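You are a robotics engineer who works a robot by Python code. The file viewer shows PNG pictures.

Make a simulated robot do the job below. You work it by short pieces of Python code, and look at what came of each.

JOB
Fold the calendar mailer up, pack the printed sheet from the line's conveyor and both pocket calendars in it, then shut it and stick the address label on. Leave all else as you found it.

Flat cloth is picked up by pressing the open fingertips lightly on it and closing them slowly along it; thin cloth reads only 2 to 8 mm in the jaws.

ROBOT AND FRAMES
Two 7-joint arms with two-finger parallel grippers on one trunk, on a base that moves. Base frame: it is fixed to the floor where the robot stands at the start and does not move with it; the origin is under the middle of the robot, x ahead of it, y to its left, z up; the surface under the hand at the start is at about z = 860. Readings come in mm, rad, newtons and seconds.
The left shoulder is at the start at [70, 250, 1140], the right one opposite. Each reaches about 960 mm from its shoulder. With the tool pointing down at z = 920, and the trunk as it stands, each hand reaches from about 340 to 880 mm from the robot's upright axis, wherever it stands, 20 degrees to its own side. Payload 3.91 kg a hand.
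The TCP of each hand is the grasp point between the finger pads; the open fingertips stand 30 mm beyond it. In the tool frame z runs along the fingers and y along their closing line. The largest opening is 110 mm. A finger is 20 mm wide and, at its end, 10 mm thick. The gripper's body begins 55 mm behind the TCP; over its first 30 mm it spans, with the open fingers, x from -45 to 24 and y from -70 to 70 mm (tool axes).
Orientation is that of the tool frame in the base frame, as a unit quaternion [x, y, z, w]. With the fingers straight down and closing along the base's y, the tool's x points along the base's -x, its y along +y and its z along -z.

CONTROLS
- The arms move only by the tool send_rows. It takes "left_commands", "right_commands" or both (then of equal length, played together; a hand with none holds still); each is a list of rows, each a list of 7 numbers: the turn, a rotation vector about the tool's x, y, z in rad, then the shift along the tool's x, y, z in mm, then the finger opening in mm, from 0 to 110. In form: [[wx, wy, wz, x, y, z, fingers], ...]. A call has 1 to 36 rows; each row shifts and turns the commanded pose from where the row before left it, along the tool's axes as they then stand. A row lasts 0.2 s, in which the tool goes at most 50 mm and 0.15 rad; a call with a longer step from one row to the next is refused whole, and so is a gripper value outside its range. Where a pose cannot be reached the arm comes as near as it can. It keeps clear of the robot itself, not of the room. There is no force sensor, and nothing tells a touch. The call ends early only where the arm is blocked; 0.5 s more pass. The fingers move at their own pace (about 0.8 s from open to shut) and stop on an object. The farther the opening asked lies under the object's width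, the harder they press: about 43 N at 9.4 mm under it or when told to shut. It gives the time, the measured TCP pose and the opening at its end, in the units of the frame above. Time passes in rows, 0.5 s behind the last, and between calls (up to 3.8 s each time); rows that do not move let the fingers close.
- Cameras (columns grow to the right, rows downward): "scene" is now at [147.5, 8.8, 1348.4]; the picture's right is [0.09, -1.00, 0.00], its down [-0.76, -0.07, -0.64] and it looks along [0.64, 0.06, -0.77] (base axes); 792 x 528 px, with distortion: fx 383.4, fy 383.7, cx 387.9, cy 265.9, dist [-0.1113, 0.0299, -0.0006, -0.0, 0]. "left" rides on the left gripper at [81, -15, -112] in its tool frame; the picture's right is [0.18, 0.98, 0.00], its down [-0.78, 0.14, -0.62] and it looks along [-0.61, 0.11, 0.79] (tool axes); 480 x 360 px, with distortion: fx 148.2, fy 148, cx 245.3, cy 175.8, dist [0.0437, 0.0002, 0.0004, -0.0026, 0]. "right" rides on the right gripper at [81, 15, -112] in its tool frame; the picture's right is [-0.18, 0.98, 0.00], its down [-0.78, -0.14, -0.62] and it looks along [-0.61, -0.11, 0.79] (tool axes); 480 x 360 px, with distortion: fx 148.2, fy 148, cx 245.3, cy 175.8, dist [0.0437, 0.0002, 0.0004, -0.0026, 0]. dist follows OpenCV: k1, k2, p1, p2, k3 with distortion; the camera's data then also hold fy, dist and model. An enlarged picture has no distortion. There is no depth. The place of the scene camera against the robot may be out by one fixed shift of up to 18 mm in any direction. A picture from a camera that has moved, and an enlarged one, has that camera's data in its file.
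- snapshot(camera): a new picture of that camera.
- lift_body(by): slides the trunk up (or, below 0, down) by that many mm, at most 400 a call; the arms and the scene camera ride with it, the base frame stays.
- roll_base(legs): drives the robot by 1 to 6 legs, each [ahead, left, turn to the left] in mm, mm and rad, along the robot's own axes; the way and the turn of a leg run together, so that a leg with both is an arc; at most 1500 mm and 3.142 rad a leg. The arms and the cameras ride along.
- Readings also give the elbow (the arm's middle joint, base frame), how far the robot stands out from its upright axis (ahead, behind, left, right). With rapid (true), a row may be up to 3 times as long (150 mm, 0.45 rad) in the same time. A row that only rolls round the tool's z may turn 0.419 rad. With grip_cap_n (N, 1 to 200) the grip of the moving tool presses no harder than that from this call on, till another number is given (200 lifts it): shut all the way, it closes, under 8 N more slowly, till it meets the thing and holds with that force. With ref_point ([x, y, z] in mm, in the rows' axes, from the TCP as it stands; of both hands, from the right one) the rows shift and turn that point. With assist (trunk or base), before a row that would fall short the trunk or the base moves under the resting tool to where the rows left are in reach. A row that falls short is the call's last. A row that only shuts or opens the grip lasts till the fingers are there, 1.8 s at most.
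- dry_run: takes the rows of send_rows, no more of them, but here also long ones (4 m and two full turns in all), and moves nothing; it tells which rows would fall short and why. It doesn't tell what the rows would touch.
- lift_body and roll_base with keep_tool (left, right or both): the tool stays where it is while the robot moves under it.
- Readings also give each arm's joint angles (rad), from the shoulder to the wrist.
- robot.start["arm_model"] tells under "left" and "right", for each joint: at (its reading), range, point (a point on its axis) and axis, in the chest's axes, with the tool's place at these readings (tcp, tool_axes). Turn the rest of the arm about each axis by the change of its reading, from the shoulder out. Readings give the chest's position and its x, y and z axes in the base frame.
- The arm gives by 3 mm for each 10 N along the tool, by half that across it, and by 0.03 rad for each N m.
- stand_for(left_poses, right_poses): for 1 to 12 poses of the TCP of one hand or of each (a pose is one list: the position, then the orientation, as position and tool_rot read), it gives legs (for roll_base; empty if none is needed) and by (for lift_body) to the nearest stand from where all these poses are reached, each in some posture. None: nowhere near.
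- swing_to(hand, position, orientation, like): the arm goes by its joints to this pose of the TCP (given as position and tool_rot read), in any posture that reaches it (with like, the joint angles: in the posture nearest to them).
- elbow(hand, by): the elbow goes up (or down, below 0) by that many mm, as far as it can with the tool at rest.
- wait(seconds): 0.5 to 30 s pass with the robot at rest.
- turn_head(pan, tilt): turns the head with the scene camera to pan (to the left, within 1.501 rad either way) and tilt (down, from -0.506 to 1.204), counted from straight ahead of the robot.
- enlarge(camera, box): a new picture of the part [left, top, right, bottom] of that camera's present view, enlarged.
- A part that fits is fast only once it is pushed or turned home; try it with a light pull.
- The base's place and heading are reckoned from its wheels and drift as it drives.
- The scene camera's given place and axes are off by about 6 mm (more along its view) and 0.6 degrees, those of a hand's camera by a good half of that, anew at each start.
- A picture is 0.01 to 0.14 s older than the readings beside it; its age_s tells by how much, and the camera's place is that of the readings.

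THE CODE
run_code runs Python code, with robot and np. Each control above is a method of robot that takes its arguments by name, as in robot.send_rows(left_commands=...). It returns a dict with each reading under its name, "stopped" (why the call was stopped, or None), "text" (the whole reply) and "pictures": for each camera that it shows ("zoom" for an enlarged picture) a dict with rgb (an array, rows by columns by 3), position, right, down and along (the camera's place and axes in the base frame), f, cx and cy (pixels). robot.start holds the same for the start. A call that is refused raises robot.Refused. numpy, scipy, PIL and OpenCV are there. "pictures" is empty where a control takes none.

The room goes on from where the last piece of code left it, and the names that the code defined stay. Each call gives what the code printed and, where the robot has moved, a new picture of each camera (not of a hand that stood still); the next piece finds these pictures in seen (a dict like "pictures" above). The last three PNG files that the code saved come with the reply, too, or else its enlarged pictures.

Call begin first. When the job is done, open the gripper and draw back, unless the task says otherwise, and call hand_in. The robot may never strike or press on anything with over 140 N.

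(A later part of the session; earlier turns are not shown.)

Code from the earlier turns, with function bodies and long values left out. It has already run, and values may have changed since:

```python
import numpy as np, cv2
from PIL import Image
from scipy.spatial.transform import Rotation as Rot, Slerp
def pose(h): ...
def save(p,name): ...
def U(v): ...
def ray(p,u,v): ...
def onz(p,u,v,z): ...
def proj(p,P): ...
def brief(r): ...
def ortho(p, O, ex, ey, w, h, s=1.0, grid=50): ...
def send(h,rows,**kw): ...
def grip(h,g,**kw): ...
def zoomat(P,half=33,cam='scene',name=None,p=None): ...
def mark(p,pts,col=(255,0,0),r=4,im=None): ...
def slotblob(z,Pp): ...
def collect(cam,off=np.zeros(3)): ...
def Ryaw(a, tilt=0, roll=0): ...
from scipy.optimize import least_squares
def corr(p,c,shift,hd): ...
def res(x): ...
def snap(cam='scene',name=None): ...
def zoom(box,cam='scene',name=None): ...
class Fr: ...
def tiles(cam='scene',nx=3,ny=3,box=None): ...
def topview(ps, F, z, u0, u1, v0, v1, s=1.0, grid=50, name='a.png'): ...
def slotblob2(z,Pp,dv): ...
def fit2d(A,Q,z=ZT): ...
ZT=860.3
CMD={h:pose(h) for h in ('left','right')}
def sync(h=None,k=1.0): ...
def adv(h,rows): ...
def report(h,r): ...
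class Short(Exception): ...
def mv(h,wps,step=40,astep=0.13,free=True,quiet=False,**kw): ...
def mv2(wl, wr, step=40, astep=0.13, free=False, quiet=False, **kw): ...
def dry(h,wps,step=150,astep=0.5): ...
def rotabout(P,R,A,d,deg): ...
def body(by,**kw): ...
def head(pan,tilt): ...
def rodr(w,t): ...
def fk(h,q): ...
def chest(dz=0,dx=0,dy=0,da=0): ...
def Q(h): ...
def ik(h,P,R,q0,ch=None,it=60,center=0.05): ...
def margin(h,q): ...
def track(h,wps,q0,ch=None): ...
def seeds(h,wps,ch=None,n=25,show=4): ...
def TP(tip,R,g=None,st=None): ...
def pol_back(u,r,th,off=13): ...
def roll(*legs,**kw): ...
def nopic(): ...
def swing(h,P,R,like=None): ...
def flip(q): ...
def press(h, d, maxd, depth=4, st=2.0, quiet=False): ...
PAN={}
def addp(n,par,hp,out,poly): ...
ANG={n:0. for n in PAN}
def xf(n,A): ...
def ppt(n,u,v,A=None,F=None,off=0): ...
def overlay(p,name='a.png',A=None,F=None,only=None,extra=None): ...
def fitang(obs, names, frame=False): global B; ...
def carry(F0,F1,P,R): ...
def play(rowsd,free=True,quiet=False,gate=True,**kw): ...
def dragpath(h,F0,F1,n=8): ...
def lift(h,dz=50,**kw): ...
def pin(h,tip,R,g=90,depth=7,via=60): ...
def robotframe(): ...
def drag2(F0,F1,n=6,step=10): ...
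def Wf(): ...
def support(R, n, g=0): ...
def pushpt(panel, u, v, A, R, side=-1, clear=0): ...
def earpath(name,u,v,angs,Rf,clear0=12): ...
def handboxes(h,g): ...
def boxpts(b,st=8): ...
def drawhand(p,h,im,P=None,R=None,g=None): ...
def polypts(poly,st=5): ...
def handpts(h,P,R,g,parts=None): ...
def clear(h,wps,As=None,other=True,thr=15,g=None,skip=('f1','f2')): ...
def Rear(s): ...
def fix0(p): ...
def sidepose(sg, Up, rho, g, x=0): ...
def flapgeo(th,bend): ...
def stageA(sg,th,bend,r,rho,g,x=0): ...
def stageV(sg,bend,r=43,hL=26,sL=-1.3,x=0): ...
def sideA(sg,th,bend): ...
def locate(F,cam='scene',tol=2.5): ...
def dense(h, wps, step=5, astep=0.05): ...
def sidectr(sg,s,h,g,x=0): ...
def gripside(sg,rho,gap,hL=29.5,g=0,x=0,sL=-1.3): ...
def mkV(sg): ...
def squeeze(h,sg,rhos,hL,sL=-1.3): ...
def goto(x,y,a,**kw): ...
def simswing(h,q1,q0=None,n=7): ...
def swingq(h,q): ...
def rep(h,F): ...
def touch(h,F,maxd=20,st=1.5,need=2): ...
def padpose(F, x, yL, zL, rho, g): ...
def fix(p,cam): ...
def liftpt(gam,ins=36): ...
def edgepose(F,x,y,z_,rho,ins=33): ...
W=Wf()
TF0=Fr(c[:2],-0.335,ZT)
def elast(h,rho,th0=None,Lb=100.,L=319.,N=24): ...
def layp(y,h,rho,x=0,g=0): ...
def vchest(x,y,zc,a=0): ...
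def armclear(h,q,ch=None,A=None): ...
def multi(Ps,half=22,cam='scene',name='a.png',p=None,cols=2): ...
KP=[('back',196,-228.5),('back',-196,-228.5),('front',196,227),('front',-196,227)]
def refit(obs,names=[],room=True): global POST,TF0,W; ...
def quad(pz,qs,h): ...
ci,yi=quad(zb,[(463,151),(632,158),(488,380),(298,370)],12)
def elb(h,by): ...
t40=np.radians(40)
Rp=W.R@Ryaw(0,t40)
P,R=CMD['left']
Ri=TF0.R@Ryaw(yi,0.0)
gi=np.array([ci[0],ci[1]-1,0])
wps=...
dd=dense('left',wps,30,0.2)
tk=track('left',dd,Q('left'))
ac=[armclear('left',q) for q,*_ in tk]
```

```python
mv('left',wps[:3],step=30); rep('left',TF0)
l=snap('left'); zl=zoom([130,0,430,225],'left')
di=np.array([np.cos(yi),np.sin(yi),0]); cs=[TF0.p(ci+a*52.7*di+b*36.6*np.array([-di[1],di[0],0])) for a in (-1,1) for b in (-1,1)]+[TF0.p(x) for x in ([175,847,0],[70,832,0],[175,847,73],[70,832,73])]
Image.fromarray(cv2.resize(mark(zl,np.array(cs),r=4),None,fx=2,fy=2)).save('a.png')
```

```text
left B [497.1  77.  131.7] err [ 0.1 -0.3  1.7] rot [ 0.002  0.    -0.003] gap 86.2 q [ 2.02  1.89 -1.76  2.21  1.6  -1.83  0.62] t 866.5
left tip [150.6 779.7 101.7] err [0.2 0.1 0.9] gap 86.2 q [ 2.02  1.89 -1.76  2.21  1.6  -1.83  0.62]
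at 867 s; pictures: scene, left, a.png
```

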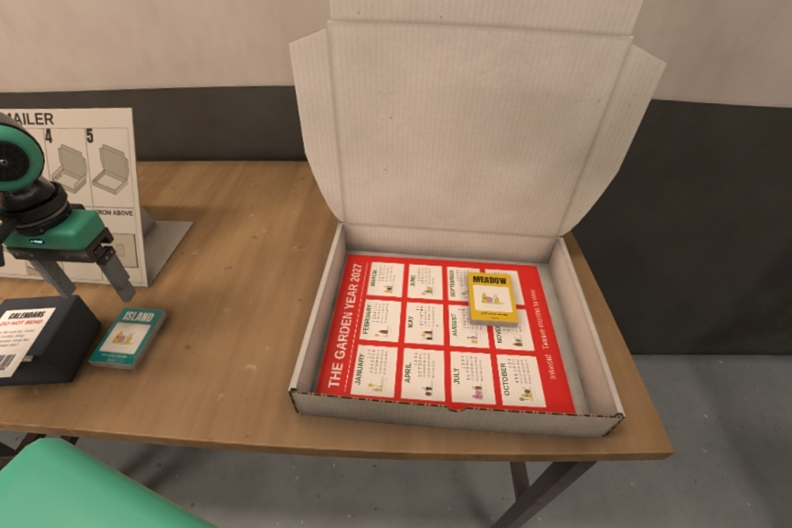

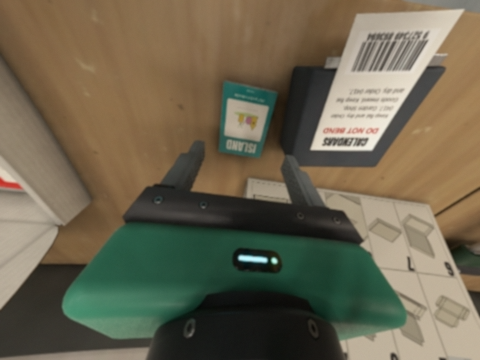

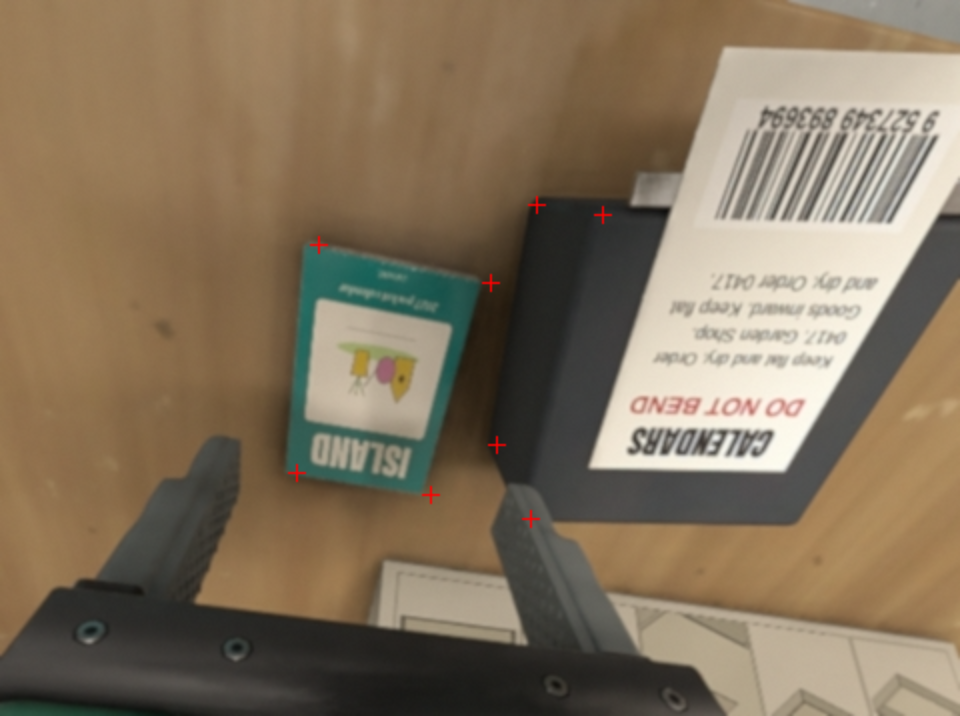

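```python
ci2,yi2=quad(zl,[(427/2,493/2),(287/2,472/2),(305/2,243/2),(481/2,279/2)],12)
print(TF0.inv(onz(zl,495/2,440/2,ZT)).round(0),TF0.inv(onz(zl,529/2,200/2,ZT)).round(0))
lab1=snap('left')
Ri=TF0.R@Ryaw(yi2,0.0); gi=np.array([ci2[0]+3,ci2[1],0])
mv('left',[TP(TF0.p(gi+[0,0,85]),Ri,84),TP(TF0.p(gi+[0,0,22]),Ri,84)],step=10); rep('left',TF0)
zl=zoom([130,40,400,240],'left','a.png'); za=zoomat(TF0.p([155,800,50]),60,'scene','b.png')
```

```text
[[204.0, 814.0], [202.0, 738.0], [97.0, 740.0], [99.0, 815.0]] [150.3 776.7  12. ] [105.2  76.8 105.5  74.3] -0.8
[173. 846.   0.] [ 69. 829.   0.]
left B [493.7  75.6  50.2] err [-0.5  1.5 -1.8] rot [ 0.004  0.001 -0.002] gap 84.1 q [ 1.91  1.91 -1.92  2.21  1.46 -1.61  0.62] t 868.8
left tip [151.7 776.3  20.2] err [-0.7 -0.2 -0.9] gap 84.1 q [ 1.91  1.91 -1.92  2.21  1.46 -1.61  0.62]
at 869 s; pictures: scene, left, a.png, b.png
```

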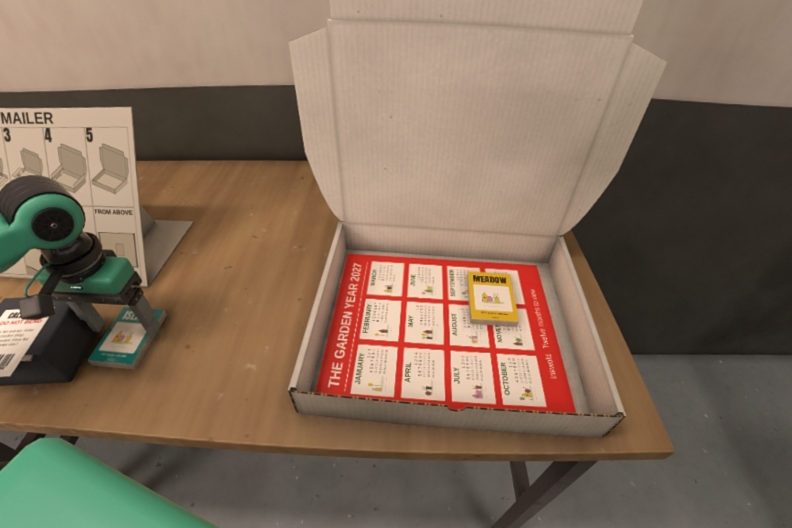

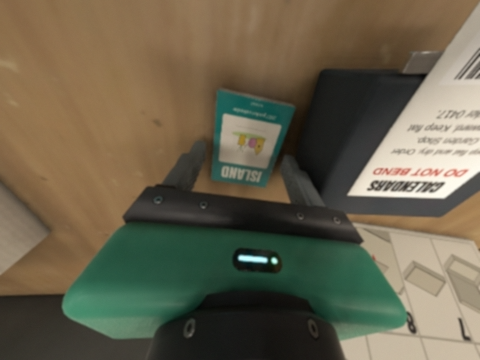

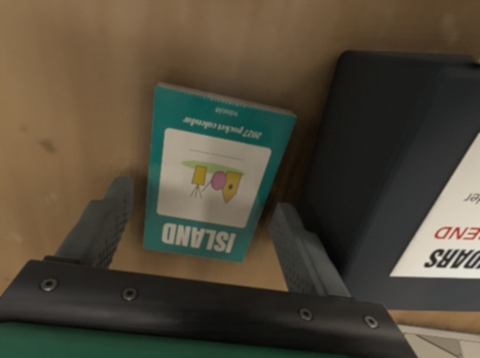

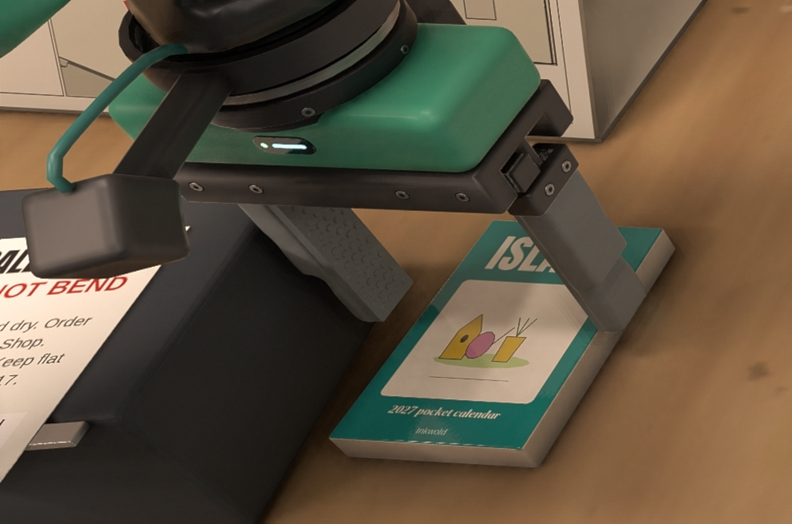

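```python
gi[1]+=1.2
mv('left',[TP(TF0.p(gi+[0,0,10]),Ri,84)],step=4,free=False); mv('left',[TP(TF0.p(gi+[0,0,3]),Ri,84)],step=3,free=False); rep('left',TF0)
P,R=CMD['left']
if abs(pose('left')[0][2]-P[2])<2.5:
    mv('left',[(P,R,0)],free=False,grip_cap_n=30); mv('left',[(P,R,0)],free=False,quiet=True); rep('left',TF0)
    mv('left',[TP(TF0.p(gi+[0,-4,12]),Ri,0),TP(TF0.p(gi+[0,-50,50]),Ri,0),TP(TF0.p(gi+[0,-120,115]),Ri,0)],step=12,free=False); rep('left',TF0)
zl=zoom([130,40,400,240],'left','a.png')
```

```text
left B [496.8  74.1  40.1] err [ 1.4 -0.1  0.1] rot [-0.004  0.001  0.006] gap 84.1 q [ 1.9   1.91 -1.94  2.2   1.44 -1.58  0.63] t 869.6
left B [496.1  74.1  34.1] err [ 0.8 -0.2  1.1] rot [-0.004  0.001  0.006] gap 84.1 q [ 1.89  1.91 -1.96  2.2   1.43 -1.56  0.63] t 870.5
left tip [153.7 778.6   4.1] err [0.2 0.7 1.1] gap 84.1 q [ 1.89  1.91 -1.96  2.2   1.43 -1.56  0.63]
left B [496.2  73.9  34.2] err [ 0.8 -0.4  1.2] rot [-0.002  0.001  0.006] gap 73.2 q [ 1.88  1.91 -1.96  2.2   1.44 -1.56  0.63] t 871.3
left tip [153.8 778.8   4.1] err [0.4 0.9 1.1] gap 73.2 q [ 1.88  1.91 -1.96  2.2   1.44 -1.56  0.63]
left B [377.   66.2 143.7] err [ 1.4 -0.5 -1.3] rot [-0.002  0.001  0.006] gap 73.2 q [ 1.95  1.62 -1.74  2.32  1.7  -1.74  1.03] t 875.0
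left tip [153.9 659.2 113.7] err [ 0.6  1.4 -1.3] gap 73.2 q [ 1.95  1.62 -1.74  2.32  1.7  -1.74  1.03]
at 875 s; pictures: scene, left, a.png
```

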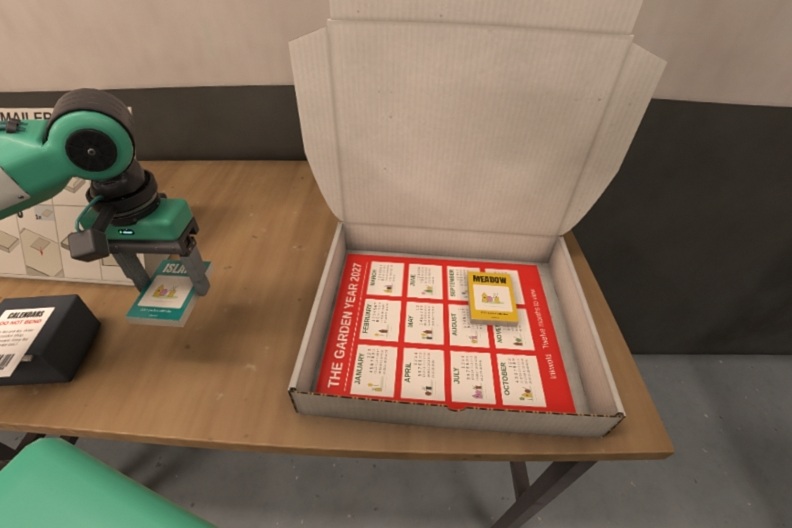

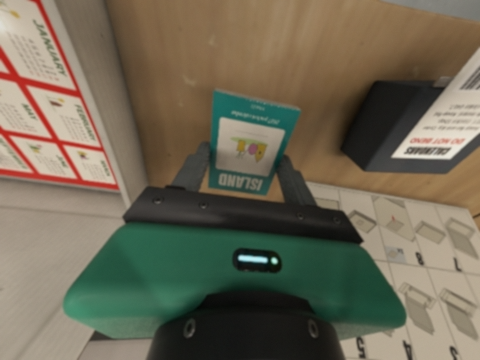

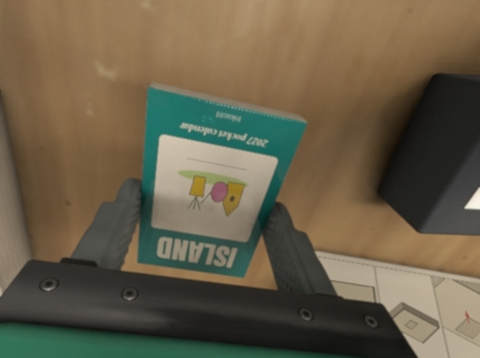

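```python
Rp=W.R@Ryaw(0)
wps=[TP(W.p([20,200,125]),Rp,0),TP(W.p([45,70,110]),Rp,0),TP(W.p([50,70,25]),Rp,0)]
dd=[(a,b,73) for a,b,c in dense('left',wps,30,0.2)]; clear('left',dd,thr=60,skip=())
mv('left',wps,step=22); mv('left',[TP(W.p([50,70,11]),Rp,0)],step=4,free=False); rep('left',W)
P,R=CMD['left']; mv('left',[(P,R,90)],free=False,quiet=True,grip_cap_n=200)
mv('left',[(P+[0,0,40],R,90),TP(W.p([0,200,200]),Rp,90),TP(W.p([-30,330,230]),W.R@Ryaw(0,0.2),90)],step=25)
za=zoom([270,190,650,450],'scene','a.png')
```

```text
left clear: {'outF': (54, 'f1', 8), 'topF': (54, 'f1', 8), 'inF': (54, 'f1', 8), 'lid': (57, 'wrist', 14), 'floor': (24, 'f1', 14), 'table': (25, 'f1', 14)}
left B [ 71.6 -52.2  54.4] err [ 1.6 -2.2 -0.6] rot [ 0.002 -0.002  0.002] gap 73.2 q [ 1.76  0.68 -1.88  1.87  1.66 -1.35  1.42] t 880.1
left B [ 70.2 -49.4  42. ] err [0.2 0.6 1. ] rot [ 0.002 -0.002  0.002] gap 73.2 q [ 1.74  0.67 -1.89  1.87  1.63 -1.33  1.43] t 881.2
left tip [49.3 70.3 12. ] err [-0.6  0.2  1. ] gap 73.2 q [ 1.74  0.67 -1.89  1.87  1.63 -1.33  1.43]
left B [330.4  40.1 258.1] err [ 0.4  4.1 -1.3] rot [-0.004 -0.     0.008] gap 90.5 q [ 2.18  1.42 -1.65  2.27  1.79 -1.82  1.13] t 886.2
at 886 s; pictures: scene, left, a.png
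```

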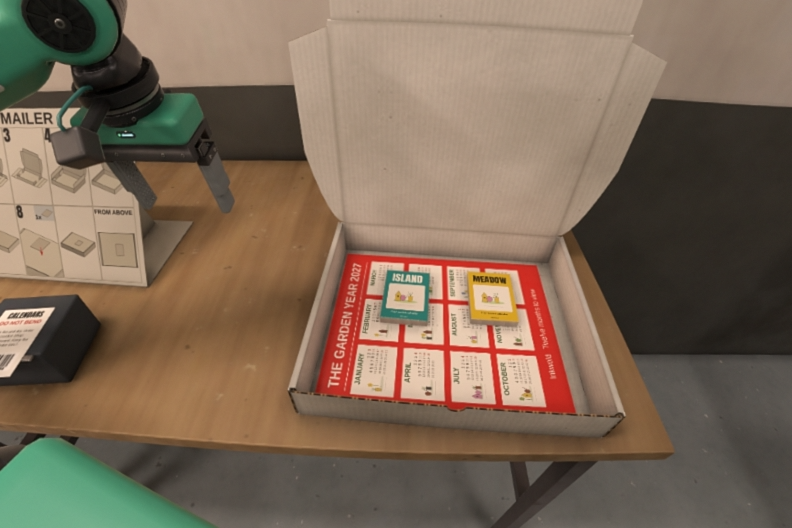

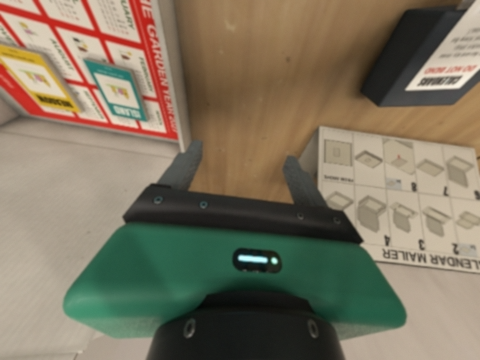

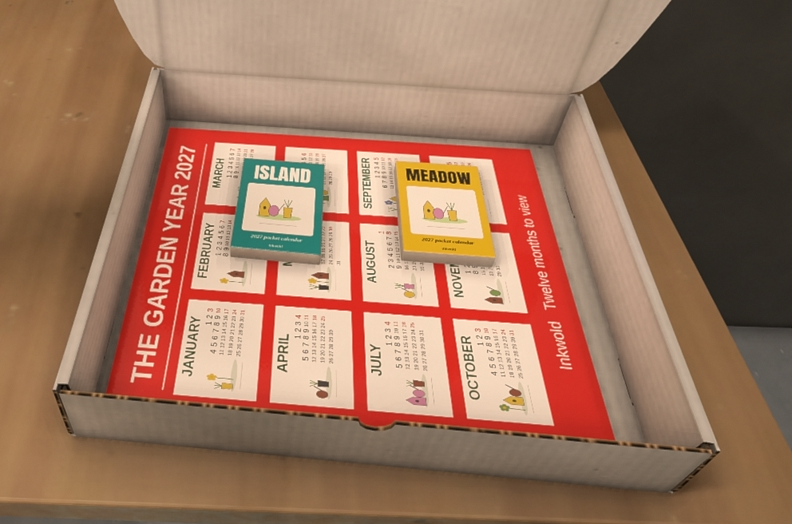

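```python
t=W.p([-610,0,0]); print(robotframe().inv(t))
r=goto(t[0],t[1],W.a); head(0,0.62)
p=snap('scene'); m=multi([ppt(*k) for k in KP],30,p=p)
rep('left',W); rep('right',W)
```

```text
[-65.27  -76.901   0.   ]
base [-31.3, -145.1, -0.41] None
left tip [-195.4  381.7  229. ] err [-0.2 -0.1  0.1] gap 90.5 q [ 2.18  1.42 -1.65  2.27  1.8  -1.82  1.13]
right tip [ -89.4 -287.4  330.6] err [-0.3 -0.1  0. ] gap 80.5 q [ 1.87  0.91 -1.21  1.78  1.96 -2.01  1.17]
at 889 s; pictures: scene, right, left, a.png
```

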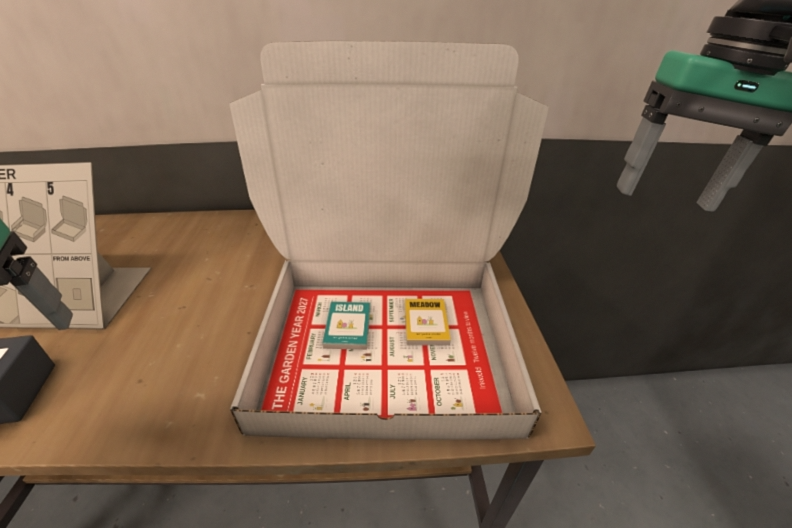

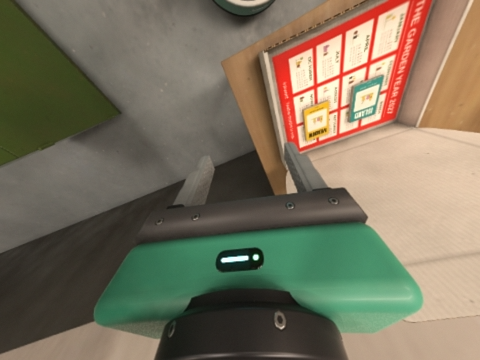

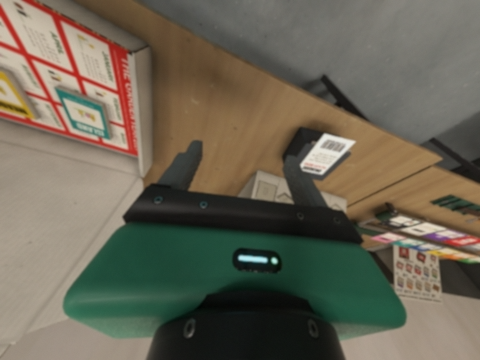

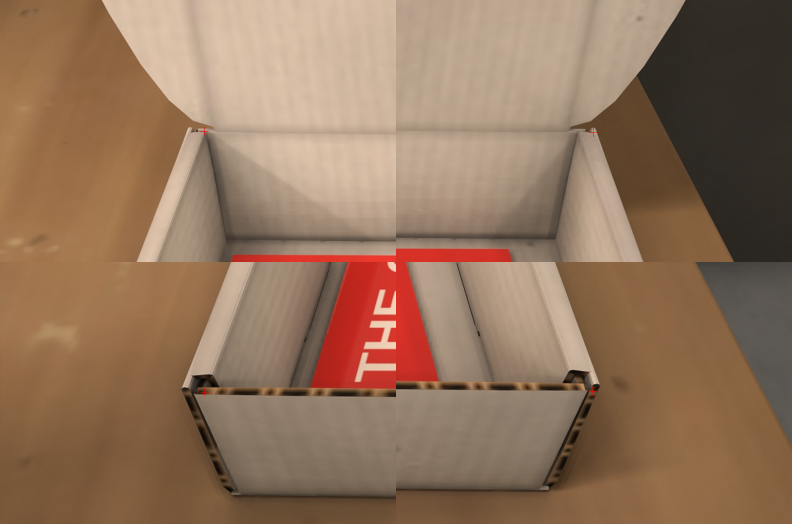

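```python
refit([m(195,130)+KP[0],m(588,130)+KP[1],m(198,391)+KP[2],m(586,388)+KP[3],m(233,493)+('front',198,165),m(549,488)+('front',-198,165)],['front'])
for k in ('lid','dustF','dustN','tuck'): print(k,PAN[k][1],PAN[k][2],PAN[k][3][:,:2].tolist())
KL=[('dustF',242,-528),('dustN',-242,-528),('tuck',175,-610),('tuck',-175,-610)]
m2=multi([ppt(*k) for k in KL],35,p=p)
overlay(p,'b.png',only=['lid','dustF','dustN','tuck','front','back'])
```

```text
frame moved [ 2.4 -0.5] 0.0027
{'front': 89.4} res [ 1.2  0.4 -0.8  0.4  0.   0.3 -0.3 -0.2  1.   0.4 -1.1  0.2]
lid [   0.  -228.5    0. ] [ 0. -1.  0.] [[-188.0, -228.5], [188.0, -228.5], [188.0, -553.0], [-188.0, -553.0]]
dustF [187.   0.   0.] [1. 0. 0.] [[188.0, -231.0], [198.0, -234.0], [211.0, -255.0], [224.0, -291.0], [242.0, -366.0], [242.0, -528.0], [189.0, -546.0]]
dustN [-187.    0.    0.] [-1.  0.  0.] [[-188.0, -231.0], [-198.0, -234.0], [-211.0, -255.0], [-224.0, -291.0], [-242.0, -366.0], [-242.0, -528.0], [-189.0, -546.0]]
tuck [   0. -553.    0.] [ 0. -1.  0.] [[-183.0, -553.0], [183.0, -553.0], [183.0, -590.0], [176.0, -604.0], [160.0, -610.0], [-160.0, -610.0], [-176.0, -604.0], [-183.0, -590.0]]
at 889 s; pictures: a.png, b.png
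```

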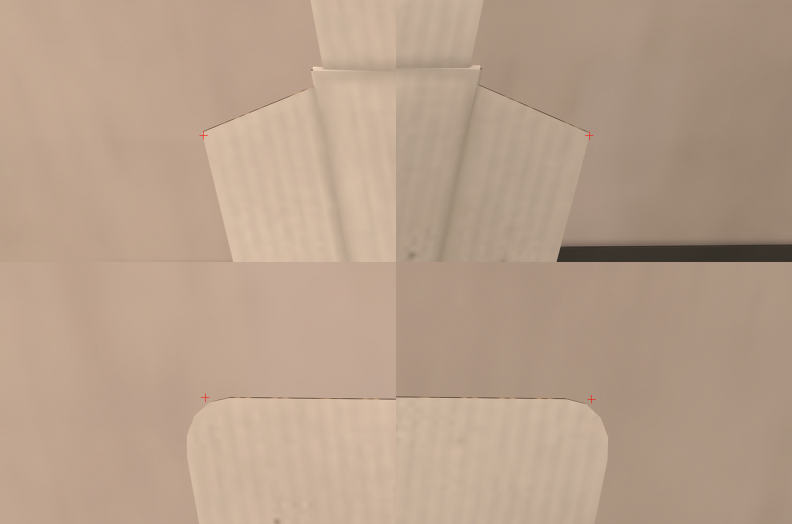

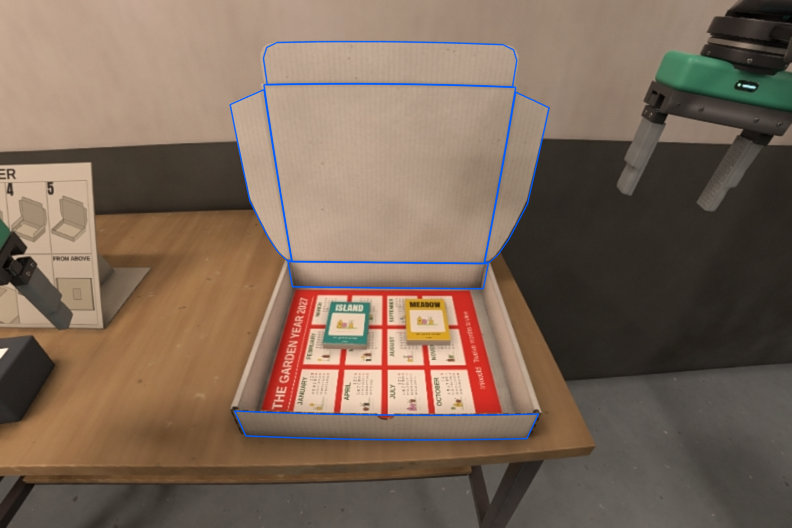

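```python
def dustpose(s,th,d=17,v=-455,tilt=10,g=0,off=0,A=None,xs=1):
    n='dustF' if s>0 else 'dustN'; AA=dict(ANG); AA.update(A or {}); AA[n]=th
    c=ppt(n,s*187,v,AA); f=ppt(n,s*188,v,AA)-c; e=ppt(n,s*187,v-1,AA)-c; t=np.radians(tilt)
    zt=-f*np.cos(t)-e*np.sin(t); xt=xs*(f*np.sin(t)-e*np.cos(t)); R=np.stack([xt,np.cross(zt,xt),zt],1)
    nn=ppt(n,s*187,v,AA,off=1)-c
    return TP(c+d*f+off*nn,R,g)
for h,s in (('left',1),('right',-1)):
    n='dustF' if s>0 else 'dustN'
    ths=[5,20,40,60,80,100,115,130]; wp=[dustpose(s,5,d=100,g=40)]+[dustpose(s,t,g=3) for t in ths]
    clear(h,wp,[{n:t} for t in [5]+ths],thr=40,other=False)
    tk=track(h,wp,Q(h))
    for q,e,mg,pts,j in tk: print(q.round(2),round(e,1),armclear(h,q))
```

```text
left clear: {'board': (18, 'wrist', 0), 'lid': (20, 'f2u', 8), 'dustF': (2, 'f2u', 8)}
[ 1.54  0.76 -1.3   0.83  2.76 -1.47 -1.38] 0.3 {'board': 20, 'printer': 122, 'lid': 208, 'table': 200}
[ 1.48  0.69 -1.18  0.95  2.64 -1.32 -1.29] 0.1 {'board': 70, 'printer': 106, 'lid': 125, 'table': 182}
[ 1.42  0.85 -1.16  1.28  2.53 -0.93 -1.11] 0.0 {'board': 105, 'printer': 99, 'lid': 124, 'table': 171}
[ 1.55  0.99 -1.41  1.61  2.24 -0.41 -0.68] 0.0 {'board': 178, 'printer': 145, 'lid': 131, 'table': 204}
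[ 2.36  0.76 -2.54  1.83  2.62  0.3  -0.52] 0.2 {'board': 255, 'printer': 279, 'lid': 145, 'table': 204}
[ 2.3   0.71 -2.54  1.89  2.83  0.66 -0.67] 84.4 {'board': 275, 'printer': 269, 'lid': 150, 'table': 204}
[ 0.79 -0.06 -0.2   1.91  2.8   1.35 -2.89] 0.3 {'board': 348, 'printer': 253, 'lid': 175, 'table': -64}
[ 0.84 -0.08 -0.33  1.8   2.49  1.46 -2.67] 0.1 {'board': 350, 'printer': 262, 'lid': 157, 'table': -47}
[ 0.92 -0.12 -0.41  1.63  2.24  1.59 -2.49] 0.0 {'board': 356, 'printer': 275, 'lid': 124, 'table': -22}
right clear: {'lid': (20, 'f1u', 8), 'dustN': (2, 'f1u', 8)}
[ 1.33  0.66 -0.77  0.88  2.34 -1.52 -1.21] 0.0 {'board': 942, 'printer': 813, 'lid': 207, 'table': 142}
[ 1.32  0.59 -0.79  0.98  2.31 -1.37 -1.14] 0.0 {'board': 891, 'printer': 813, 'lid': 124, 'table': 133}
[ 1.23  0.73 -0.81  1.3   2.2  -1.01 -0.93] 0.0 {'board': 882, 'printer': 813, 'lid': 124, 'table': 116}
[ 1.29  0.89 -1.02  1.62  1.83 -0.55 -0.41] 0.0 {'board': 852, 'printer': 813, 'lid': 131, 'table': 141}
[ 1.34  0.91 -1.12  1.84  0.82 -0.59  0.66] 0.3 {'board': 802, 'printer': 813, 'lid': 145, 'table': 154}
[ 1.27  0.76 -1.04  1.93  0.35 -1.05  1.02] 0.0 {'board': 736, 'printer': 747, 'lid': 163, 'table': 125}
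[ 1.3   0.57 -1.08  1.89  0.1  -1.49  1.16] 0.0 {'board': 659, 'printer': 670, 'lid': 175, 'table': 121}
[ 1.34  0.43 -1.13  1.77 -0.04 -1.75  1.22] 0.0 {'board': 598, 'printer': 617, 'lid': 157, 'table': 127}
[ 1.37  0.29 -1.16  1.59 -0.15 -1.96  1.26] 0.0 {'board': 540, 'printer': 571, 'lid': 124, 'table': 134}
at 889 s; pictures: none, as the robot has not moved
```

```python
for h,s in (('left',1),('right',-1)):
    n='dustF' if s>0 else 'dustN'
    for dz in (0,100,200):
        for tilt in (20,32):
            ch=chest(dz); ths=list(range(5,131,9))+[132]
            wp=[TP(W.p([-80,s*330,280]),W.R@Ryaw(-s*0.5,0.6))]+[dustpose(s,5,d=80,g=40,tilt=tilt,v=-440)]+[dustpose(s,t,d=20,g=3,tilt=tilt,v=-440) for t in ths]
            tk=track(h,wp,Q(h),ch); qs=np.array([t[0] for t in tk])
            print(h,dz,tilt,'err',round(max(t[1] for t in tk),1),'q6',qs[1:,5].min().round(2),qs[1:,5].max().round(2),'jump',round(max(t[4] for t in tk[2:]),2),qs[1].round(2),qs[-1].round(2),armclear(h,qs[1],ch)['board'])
```

```text
left 0 20 err 0.1 q6 -1.81 -0.33 jump 0.74 [ 1.6   0.74 -1.37  0.87  2.63 -1.45 -1.33] [ 1.91  0.36 -1.83  1.58  0.71 -1.81  1.81] 49
left 0 32 err 0.1 q6 -1.55 -0.52 jump 0.44 [ 1.7   0.72 -1.48  0.86  2.5  -1.48 -1.27] [ 2.15  0.3  -2.1   1.51  1.16 -1.55  1.87] 93
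left 100 20 err 162.6 q6 -1.37 1.64 jump 2.26 [ 1.48  0.76 -1.44  0.9   2.69 -1.37 -1.49] [ 0.78 -0.12 -0.41  1.6   2.29  1.64 -2.37] 49
left 100 32 err 0.0 q6 -1.65 -0.31 jump 0.76 [ 1.58  0.75 -1.54  0.93  2.54 -1.37 -1.4 ] [ 1.88  0.36 -1.96  1.56  0.91 -1.65  1.94] 93
left 200 20 err 82.6 q6 -1.35 1.46 jump 2.43 [ 1.33  0.72 -1.43  0.83  2.69 -1.35 -1.64] [ 0.61 -0.15 -0.37  1.55  2.19  1.46 -2.26] 49
left 200 32 err 217.1 q6 -1.29 1.66 jump 2.18 [ 1.45  0.74 -1.56  0.9   2.57 -1.29 -1.54] [ 0.7  -0.1  -0.38  1.54  2.42  1.66 -2.29] 93
right 0 20 err 0.1 q6 -1.96 -0.55 jump 0.44 [ 1.43  0.68 -0.98  0.91  2.33 -1.49 -1.2 ] [ 1.68  0.33 -1.52  1.54  0.44 -1.96  1.62] 942
right 0 32 err 0.1 q6 -1.86 -0.85 jump 0.32 [ 1.52  0.66 -1.04  0.9   2.17 -1.56 -1.14] [ 1.82  0.34 -1.62  1.48  0.79 -1.86  1.69] 930
right 100 20 err 0.0 q6 -1.96 -0.32 jump 0.68 [ 1.31  0.71 -1.05  0.94  2.39 -1.4  -1.35] [ 1.36  0.32 -1.34  1.56  0.11 -1.96  1.54] 946
right 100 32 err 0.1 q6 -1.87 -0.65 jump 0.39 [ 1.39  0.7  -1.11  0.97  2.22 -1.44 -1.25] [ 1.59  0.36 -1.55  1.53  0.59 -1.87  1.73] 930
right 200 20 err 91.7 q6 -1.36 1.5 jump 2.39 [ 1.2   0.68 -1.11  0.87  2.43 -1.36 -1.52] [ 0.63 -0.16 -0.41  1.51  2.18  1.5  -2.22] 946
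right 200 32 err 0.0 q6 -1.85 -0.44 jump 0.54 [ 1.27  0.7  -1.18  0.94  2.26 -1.35 -1.4 ] [ 1.31  0.34 -1.42  1.51  0.32 -1.85  1.69] 930
at 889 s; pictures: none, as the robot has not moved
```

```python
TL=32; VG=-440
wps=[TP(W.p([-80,340,280]),W.R@Ryaw(-0.5,0.6),50),TP(W.p([70,310,310]),W.R@Ryaw(-1.1,0.9),50),dustpose(1,8,d=85,g=50,tilt=TL,v=VG-15)]
dd=dense('left',wps,30,0.15); clear('left',dd,thr=60,skip=())
tk=track('left',dd,Q('left')); ac=[armclear('left',q) for q,*_ in tk]; mn={k:min(a[k] for a in ac) for k in ac[0]}; print(mn)
if min(mn.values())>40:
    mv('left',wps,step=30); print(armclear('left',Q('left')))
    l=snap('left'); zl=zoom([100,20,400,245],'left'); overlay(zl,'a.png',only=['lid','dustF','tuck'])
```

```text
left clear: {'dustF': (32, 'f2', 15)}
{'board': 108, 'printer': 175, 'lid': 166, 'table': 204}
left B [ 298.  -146.3  310.3] err [1.6 2.5 3.2] rot [ 0.001 -0.001 -0.001] gap 50.4 q [ 1.72  0.78 -1.44  0.97  2.46 -1.43 -1.18] t 893.3
{'board': 116, 'printer': 172, 'lid': 169, 'table': 204}
at 893 s; pictures: scene, left, a.png
```

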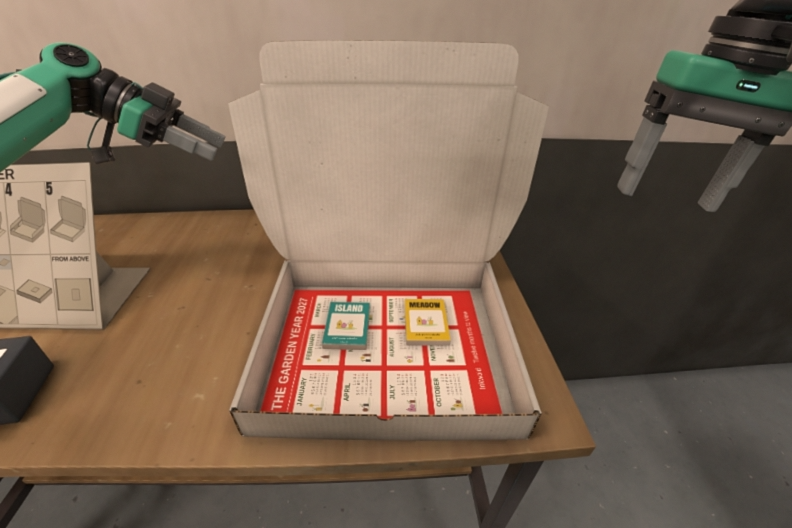

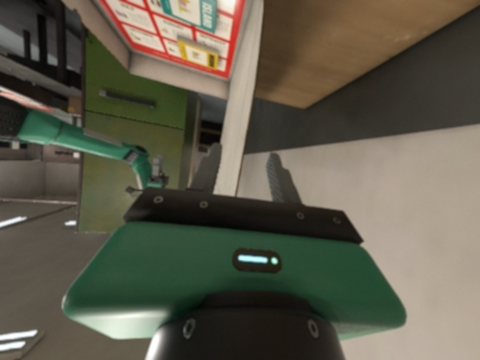

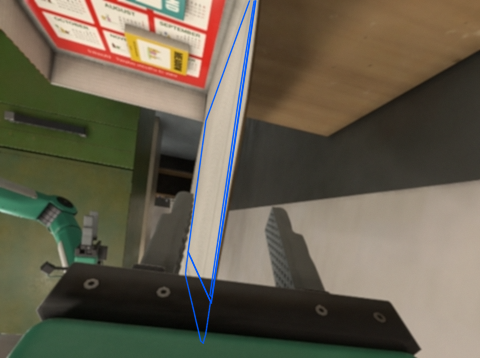

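```python
ANG['dustF']=2; ANG['dustN']=2
zl=zoom([170,60,330,180],'left'); overlay(zl,'a.png',only=['lid','dustF']); save(zl,'b.png'); print(ANG)
```

```text
{'floor': 0.0, 'front': np.float64(89.3639588609605), 'back': 90, 'lid': np.float64(0.18956659212411892), 'tuck': 0.0, 'efN': 87, 'ebN': 87, 'outN': 90, 'topN': 90.0, 'inN': 90.0, 'dustN': 2, 'efF': 85, 'ebF': 87, 'outF': 90, 'topF': 90.0, 'inF': 90.0, 'dustF': 2}
at 893 s; pictures: a.png, b.png
```

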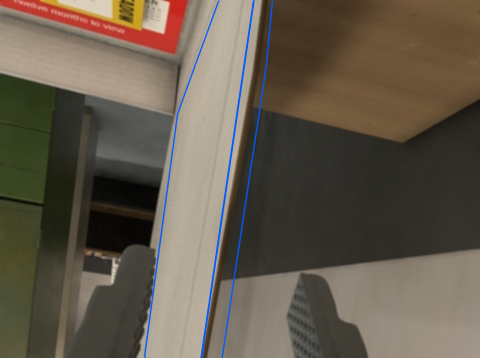

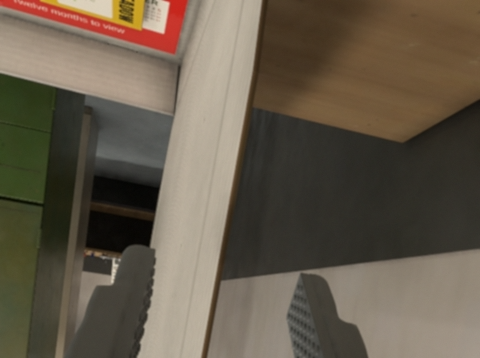

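```python
def fitedge(edges,pts,names):
    # edges: (pic,px,py,panel,(u0,v0),(u1,v1)) ; pts as in fitang
    def f(x):
        A=dict(ANG); A.update(zip(names,x)); o=[]
        for p,a,b,n,e0,e1 in edges:
            P0=ppt(n,*e0,A); P1=ppt(n,*e1,A); oo,d=ray(p,a,b); nn=U(np.cross(d,P1-P0)); o.append(np.dot(P0-oo,nn))
        for p,a,b,n,u,v in pts:
            P=ppt(n,u,v,A); o+=list((proj(p,P)[0]-[a,b])/p['f']*np.linalg.norm(P-p['position']))
        return np.array(o)
    s=least_squares(f,[ANG[n] for n in names]); ANG.update(zip(names,s.x)); print({n:round(float(ANG[n]),1) for n in names},'res',s.fun.round(1))
E=('dustF',(242,-366),(242,-528))
fitedge([(zl,205,355)+E,(zl,233,195)+E,(zl,256,75)+E,(zl,152,240,'lid',(-188,-230),(-188,-553))],[m2(203,131)+KL[0],m2(313,68)+('lid',188,-553),m2(481,66)+('lid',-188,-553)],['lid','dustF'])
overlay(zl,'a.png',only=['lid','dustF'])
```

```text
{'lid': 2.3, 'dustF': 0.0} res [ 0.  -0.6 -0.3 -4.2 -0.8  1.6 -0.4  3.   0.   3.1]
at 893 s; pictures: a.png
```

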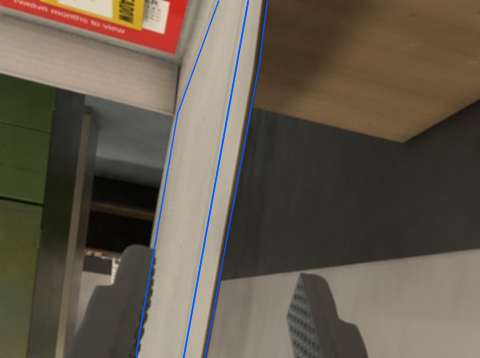

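```python
ANG.update(lid=2.0,dustF=1.0,dustN=1.0)
mv('left',[dustpose(1,1,d=75,g=44,tilt=TL,v=VG-15),dustpose(1,1,d=20,g=44,tilt=TL,v=VG)],step=12)
sync('left',0); P,R=CMD['left']
mv('left',[(P,R,12)],free=False,quiet=True); zl=zoom([170,60,330,180],'left','a.png')
mv('left',[(P,R,0)],free=False,grip_cap_n=15); mv('left',[(P,R,0)],free=False)
mv('left',[dustpose(1,t,d=20,g=0,tilt=TL,v=VG) for t in range(5,51,5)],step=20,astep=0.1,free=False)
ANG['dustF']=50; p=snap('scene'); overlay(p,'b.png',only=['lid','dustF','front','back'])
```

```text
left B [ 231.1 -157.6  291.9] err [-1.3 -1.3 -0.1] rot [-0.002  0.001 -0.002] gap 44.7 q [ 1.67  0.67 -1.4   0.94  2.45 -1.44 -1.26] t 895.3
left B [ 231.2 -157.   291.9] err [-0.6 -0.1 -0.1] rot [ 0.004  0.    -0.001] gap 2.4 q [ 1.67  0.66 -1.4   0.93  2.45 -1.44 -1.25] t 896.6
left B [ 231.2 -157.1  291.9] err [-0.5 -0.2 -0.1] rot [ 0.006 -0.001 -0.001] gap 2.7 q [ 1.67  0.66 -1.4   0.94  2.45 -1.44 -1.25] t 897.3
left B [ 216.9 -120.4  291.4] err [0.7 1.9 0.6] rot [-0.008  0.006 -0.006] gap 2.7 q [ 1.94  0.95 -1.78  1.7   1.73 -0.58  0.04] t 899.7
at 900 s; pictures: scene, left, a.png, b.png
```

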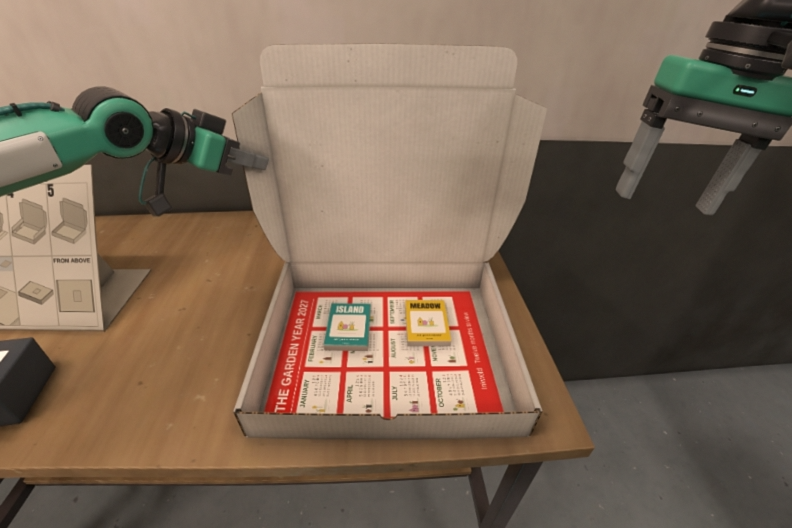

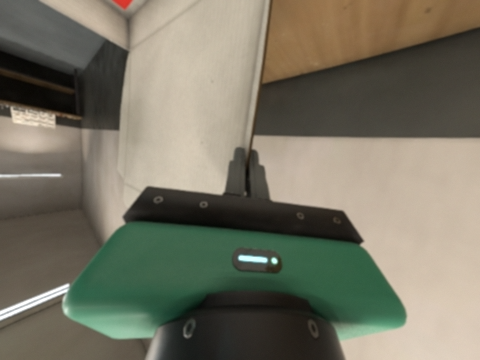

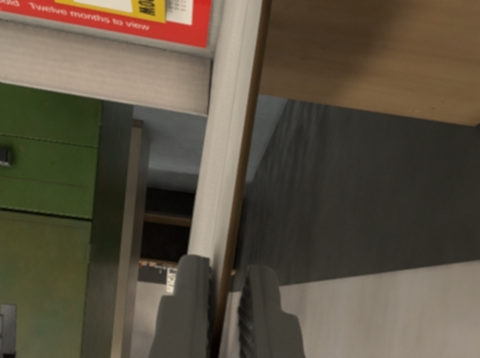

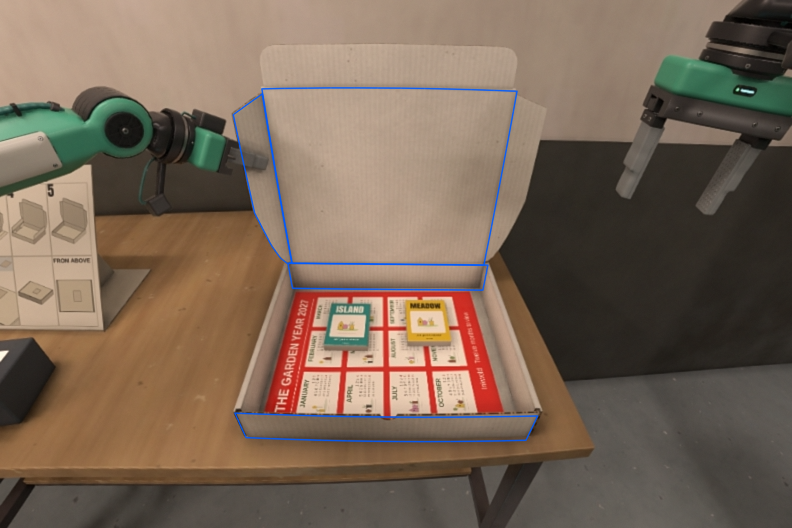

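```python
mv('left',[dustpose(1,t,d=20,g=0,tilt=TL,v=VG) for t in range(54,86,4)],step=20,astep=0.1,free=False)
ANG['dustF']=82; p=snap('scene'); overlay(p,'b.png',only=['lid','dustF','front','back']); m=multi([ppt(*k) for k in KP],30,p=p)
```

```text
left B [ 193.  -111.8  291.4] err [-0.4  0.3  0.9] rot [-0.003  0.002 -0.003] gap 2.7 q [ 2.04  0.81 -1.89  1.87  0.92 -0.93  1.22] t 901.7
at 902 s; pictures: scene, left, b.png, a.png
```

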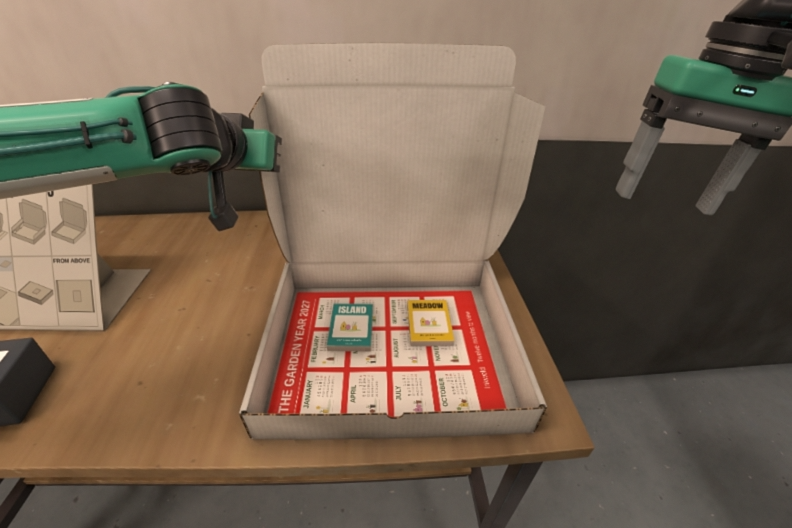

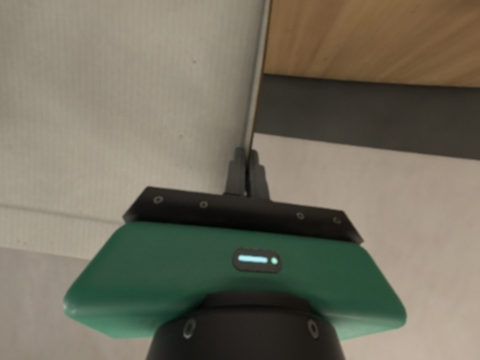

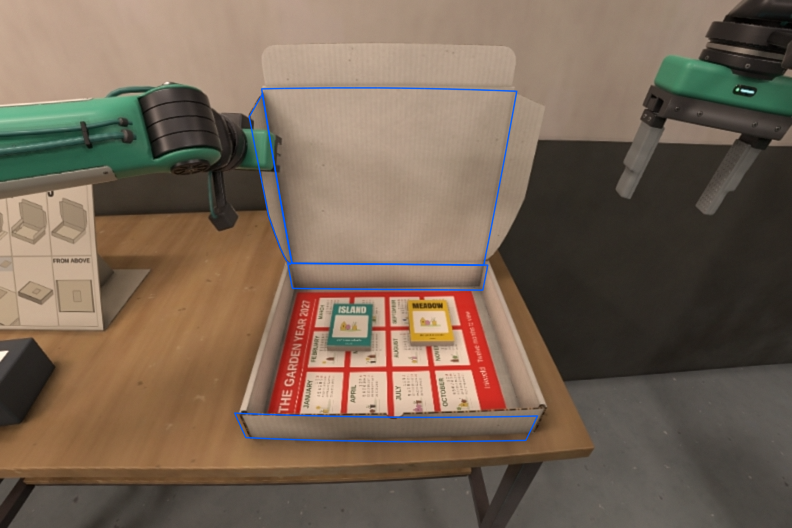

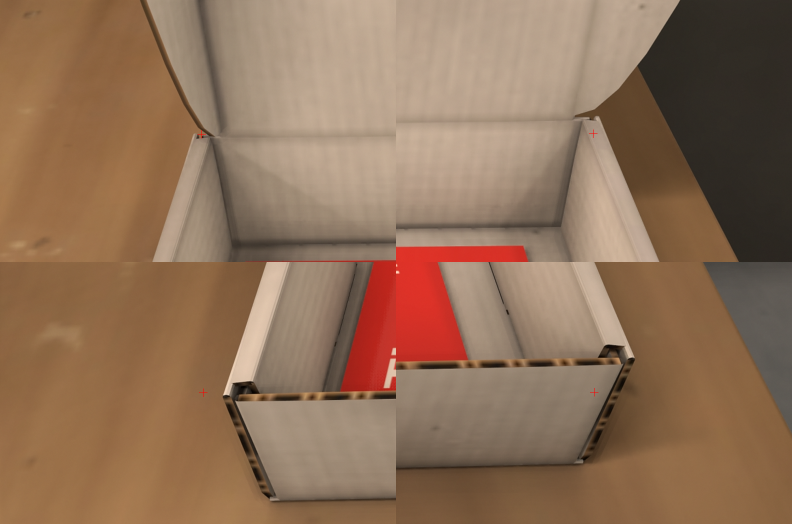

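```python
refit([m(198,137)+KP[0],m(591,119)+KP[1],m(238,397)+KP[2],m(621,361)+KP[3],m(273,499)+('front',198,165),m(582,462)+('front',-198,165)],['front'],room=False)
def flapang(h,s):
    # flap angle and crease offset from the hand's pose
    P,R=pose(h); n='dustF' if s>0 else 'dustN'
    th=min(np.arange(-10,140,0.25),key=lambda t:Rot.from_matrix(dustpose(s,t,d=20,tilt=TL,v=VG)[1].T@R).magnitude())
    w=dustpose(s,th,d=20,tilt=TL,v=VG); return th,P-w[0]
th,off=flapang('left',1); print(th,off@W.R)
def dp2(s,t,off,g=0):
    w=dustpose(s,t,d=20,g=g,tilt=TL,v=VG); return (w[0]+off,w[1],g)
mv('left',[dp2(1,t,off) for t in np.arange(th+3,121,3.5)],step=20,astep=0.1,free=False)
p=snap('scene'); m=multi([ppt(*k) for k in KP],30,p=p)
```

```text
frame moved [-6.5 -4.1] 0.0346
{'front': 89.7} res [ 1.9  0.2 -0.8  0.3  0.3  0.6 -0.6 -0.3  0.1  0.6 -0.8 -0. ]
79.75 [2.123 0.565 0.902]
left B [ 165.5 -120.3  291.5] err [-0.9 -1.3 -0.1] rot [ 0.002 -0.005 -0.003] gap 2.7 q [ 2.04  0.48 -1.9   1.71  0.92 -1.55  1.75] t 904.4
at 904 s; pictures: scene, left, a.png
```

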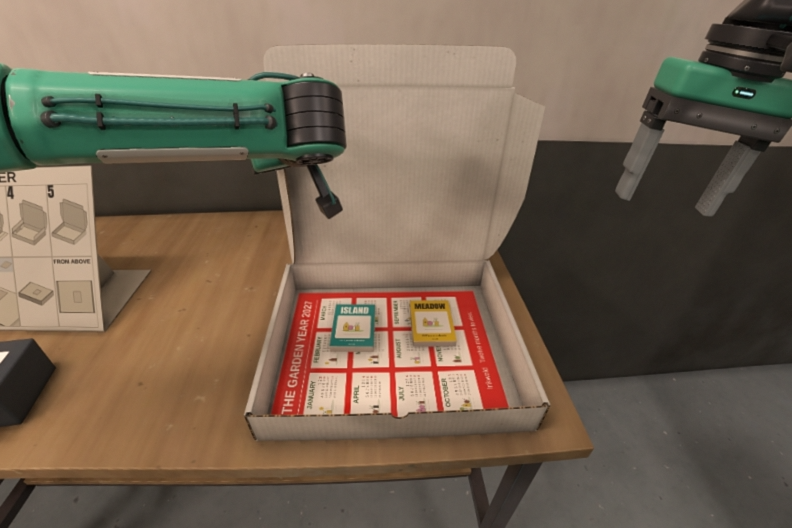

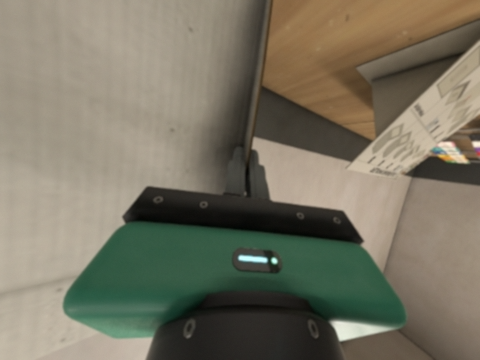

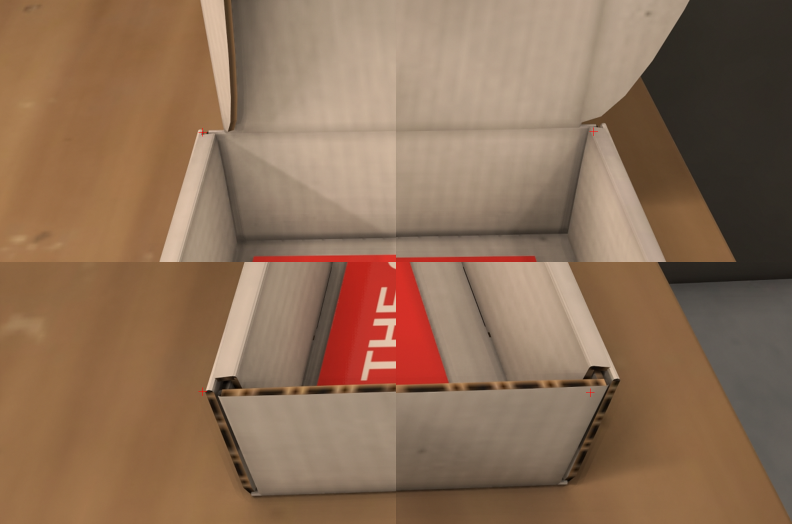

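```python
refit([m(203,132)+KP[0],m(599,126)+KP[1],m(221,392)+KP[2],m(606,382)+KP[3],m(253,495)+('front',198,165),m(567,483)+('front',-198,165)],['front'],room=False)
th,off=flapang('left',1); print(th,off@W.R)
mv('left',[dp2(1,t,off) for t in (th+3,th+6,126,128.5)],step=20,astep=0.1,free=False); print(flapang('left',1))
robot.wait(seconds=6)
mv('left',[dp2(1,t,off) for t in np.arange(125,96,-4)],step=20,astep=0.1,free=False)
P,R=CMD['left']; mv('left',[(P,R,26)],free=False,quiet=True,grip_cap_n=200)
mv('left',[(P-60*R[:,2],R,26)],step=12)
robot.wait(seconds=2)
zl=zoom([120,0,360,180],'left','a.png'); p=snap('scene')
```

```text
frame moved [-4.4 -1.2] 0.0119
{'front': 89.9} res [ 1.9  0.6 -1.2  0.3  0.2  0.4 -0.5 -0.2  0.6  0.3 -1.   0.3]
116.75 [4.602 1.926 0.857]
left B [ 158.8 -124.9  291.8] err [-1.8  1.2  0.1] rot [ 0.003 -0.004 -0.007] gap 2.7 q [ 2.01  0.38 -1.89  1.58  0.97 -1.7   1.84] t 906.3
(np.float64(128.0), array([ 3.351, -1.489,  0.991]))
left B [ 182.8 -118.   292.5] err [-0.6 -1.4  1.2] rot [ 0.    -0.001  0.004] gap 2.7 q [ 2.05  0.66 -1.9   1.84  0.87 -1.25  1.52] t 914.6
left B [177.6 -65.2 321.8] err [ 0.4 -0.2  0.4] rot [ 0.    -0.001  0.004] gap 25.8 q [ 2.12  0.69 -1.86  1.97  0.93 -1.36  1.55] t 916.7
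at 919 s; pictures: scene, left, a.png
```

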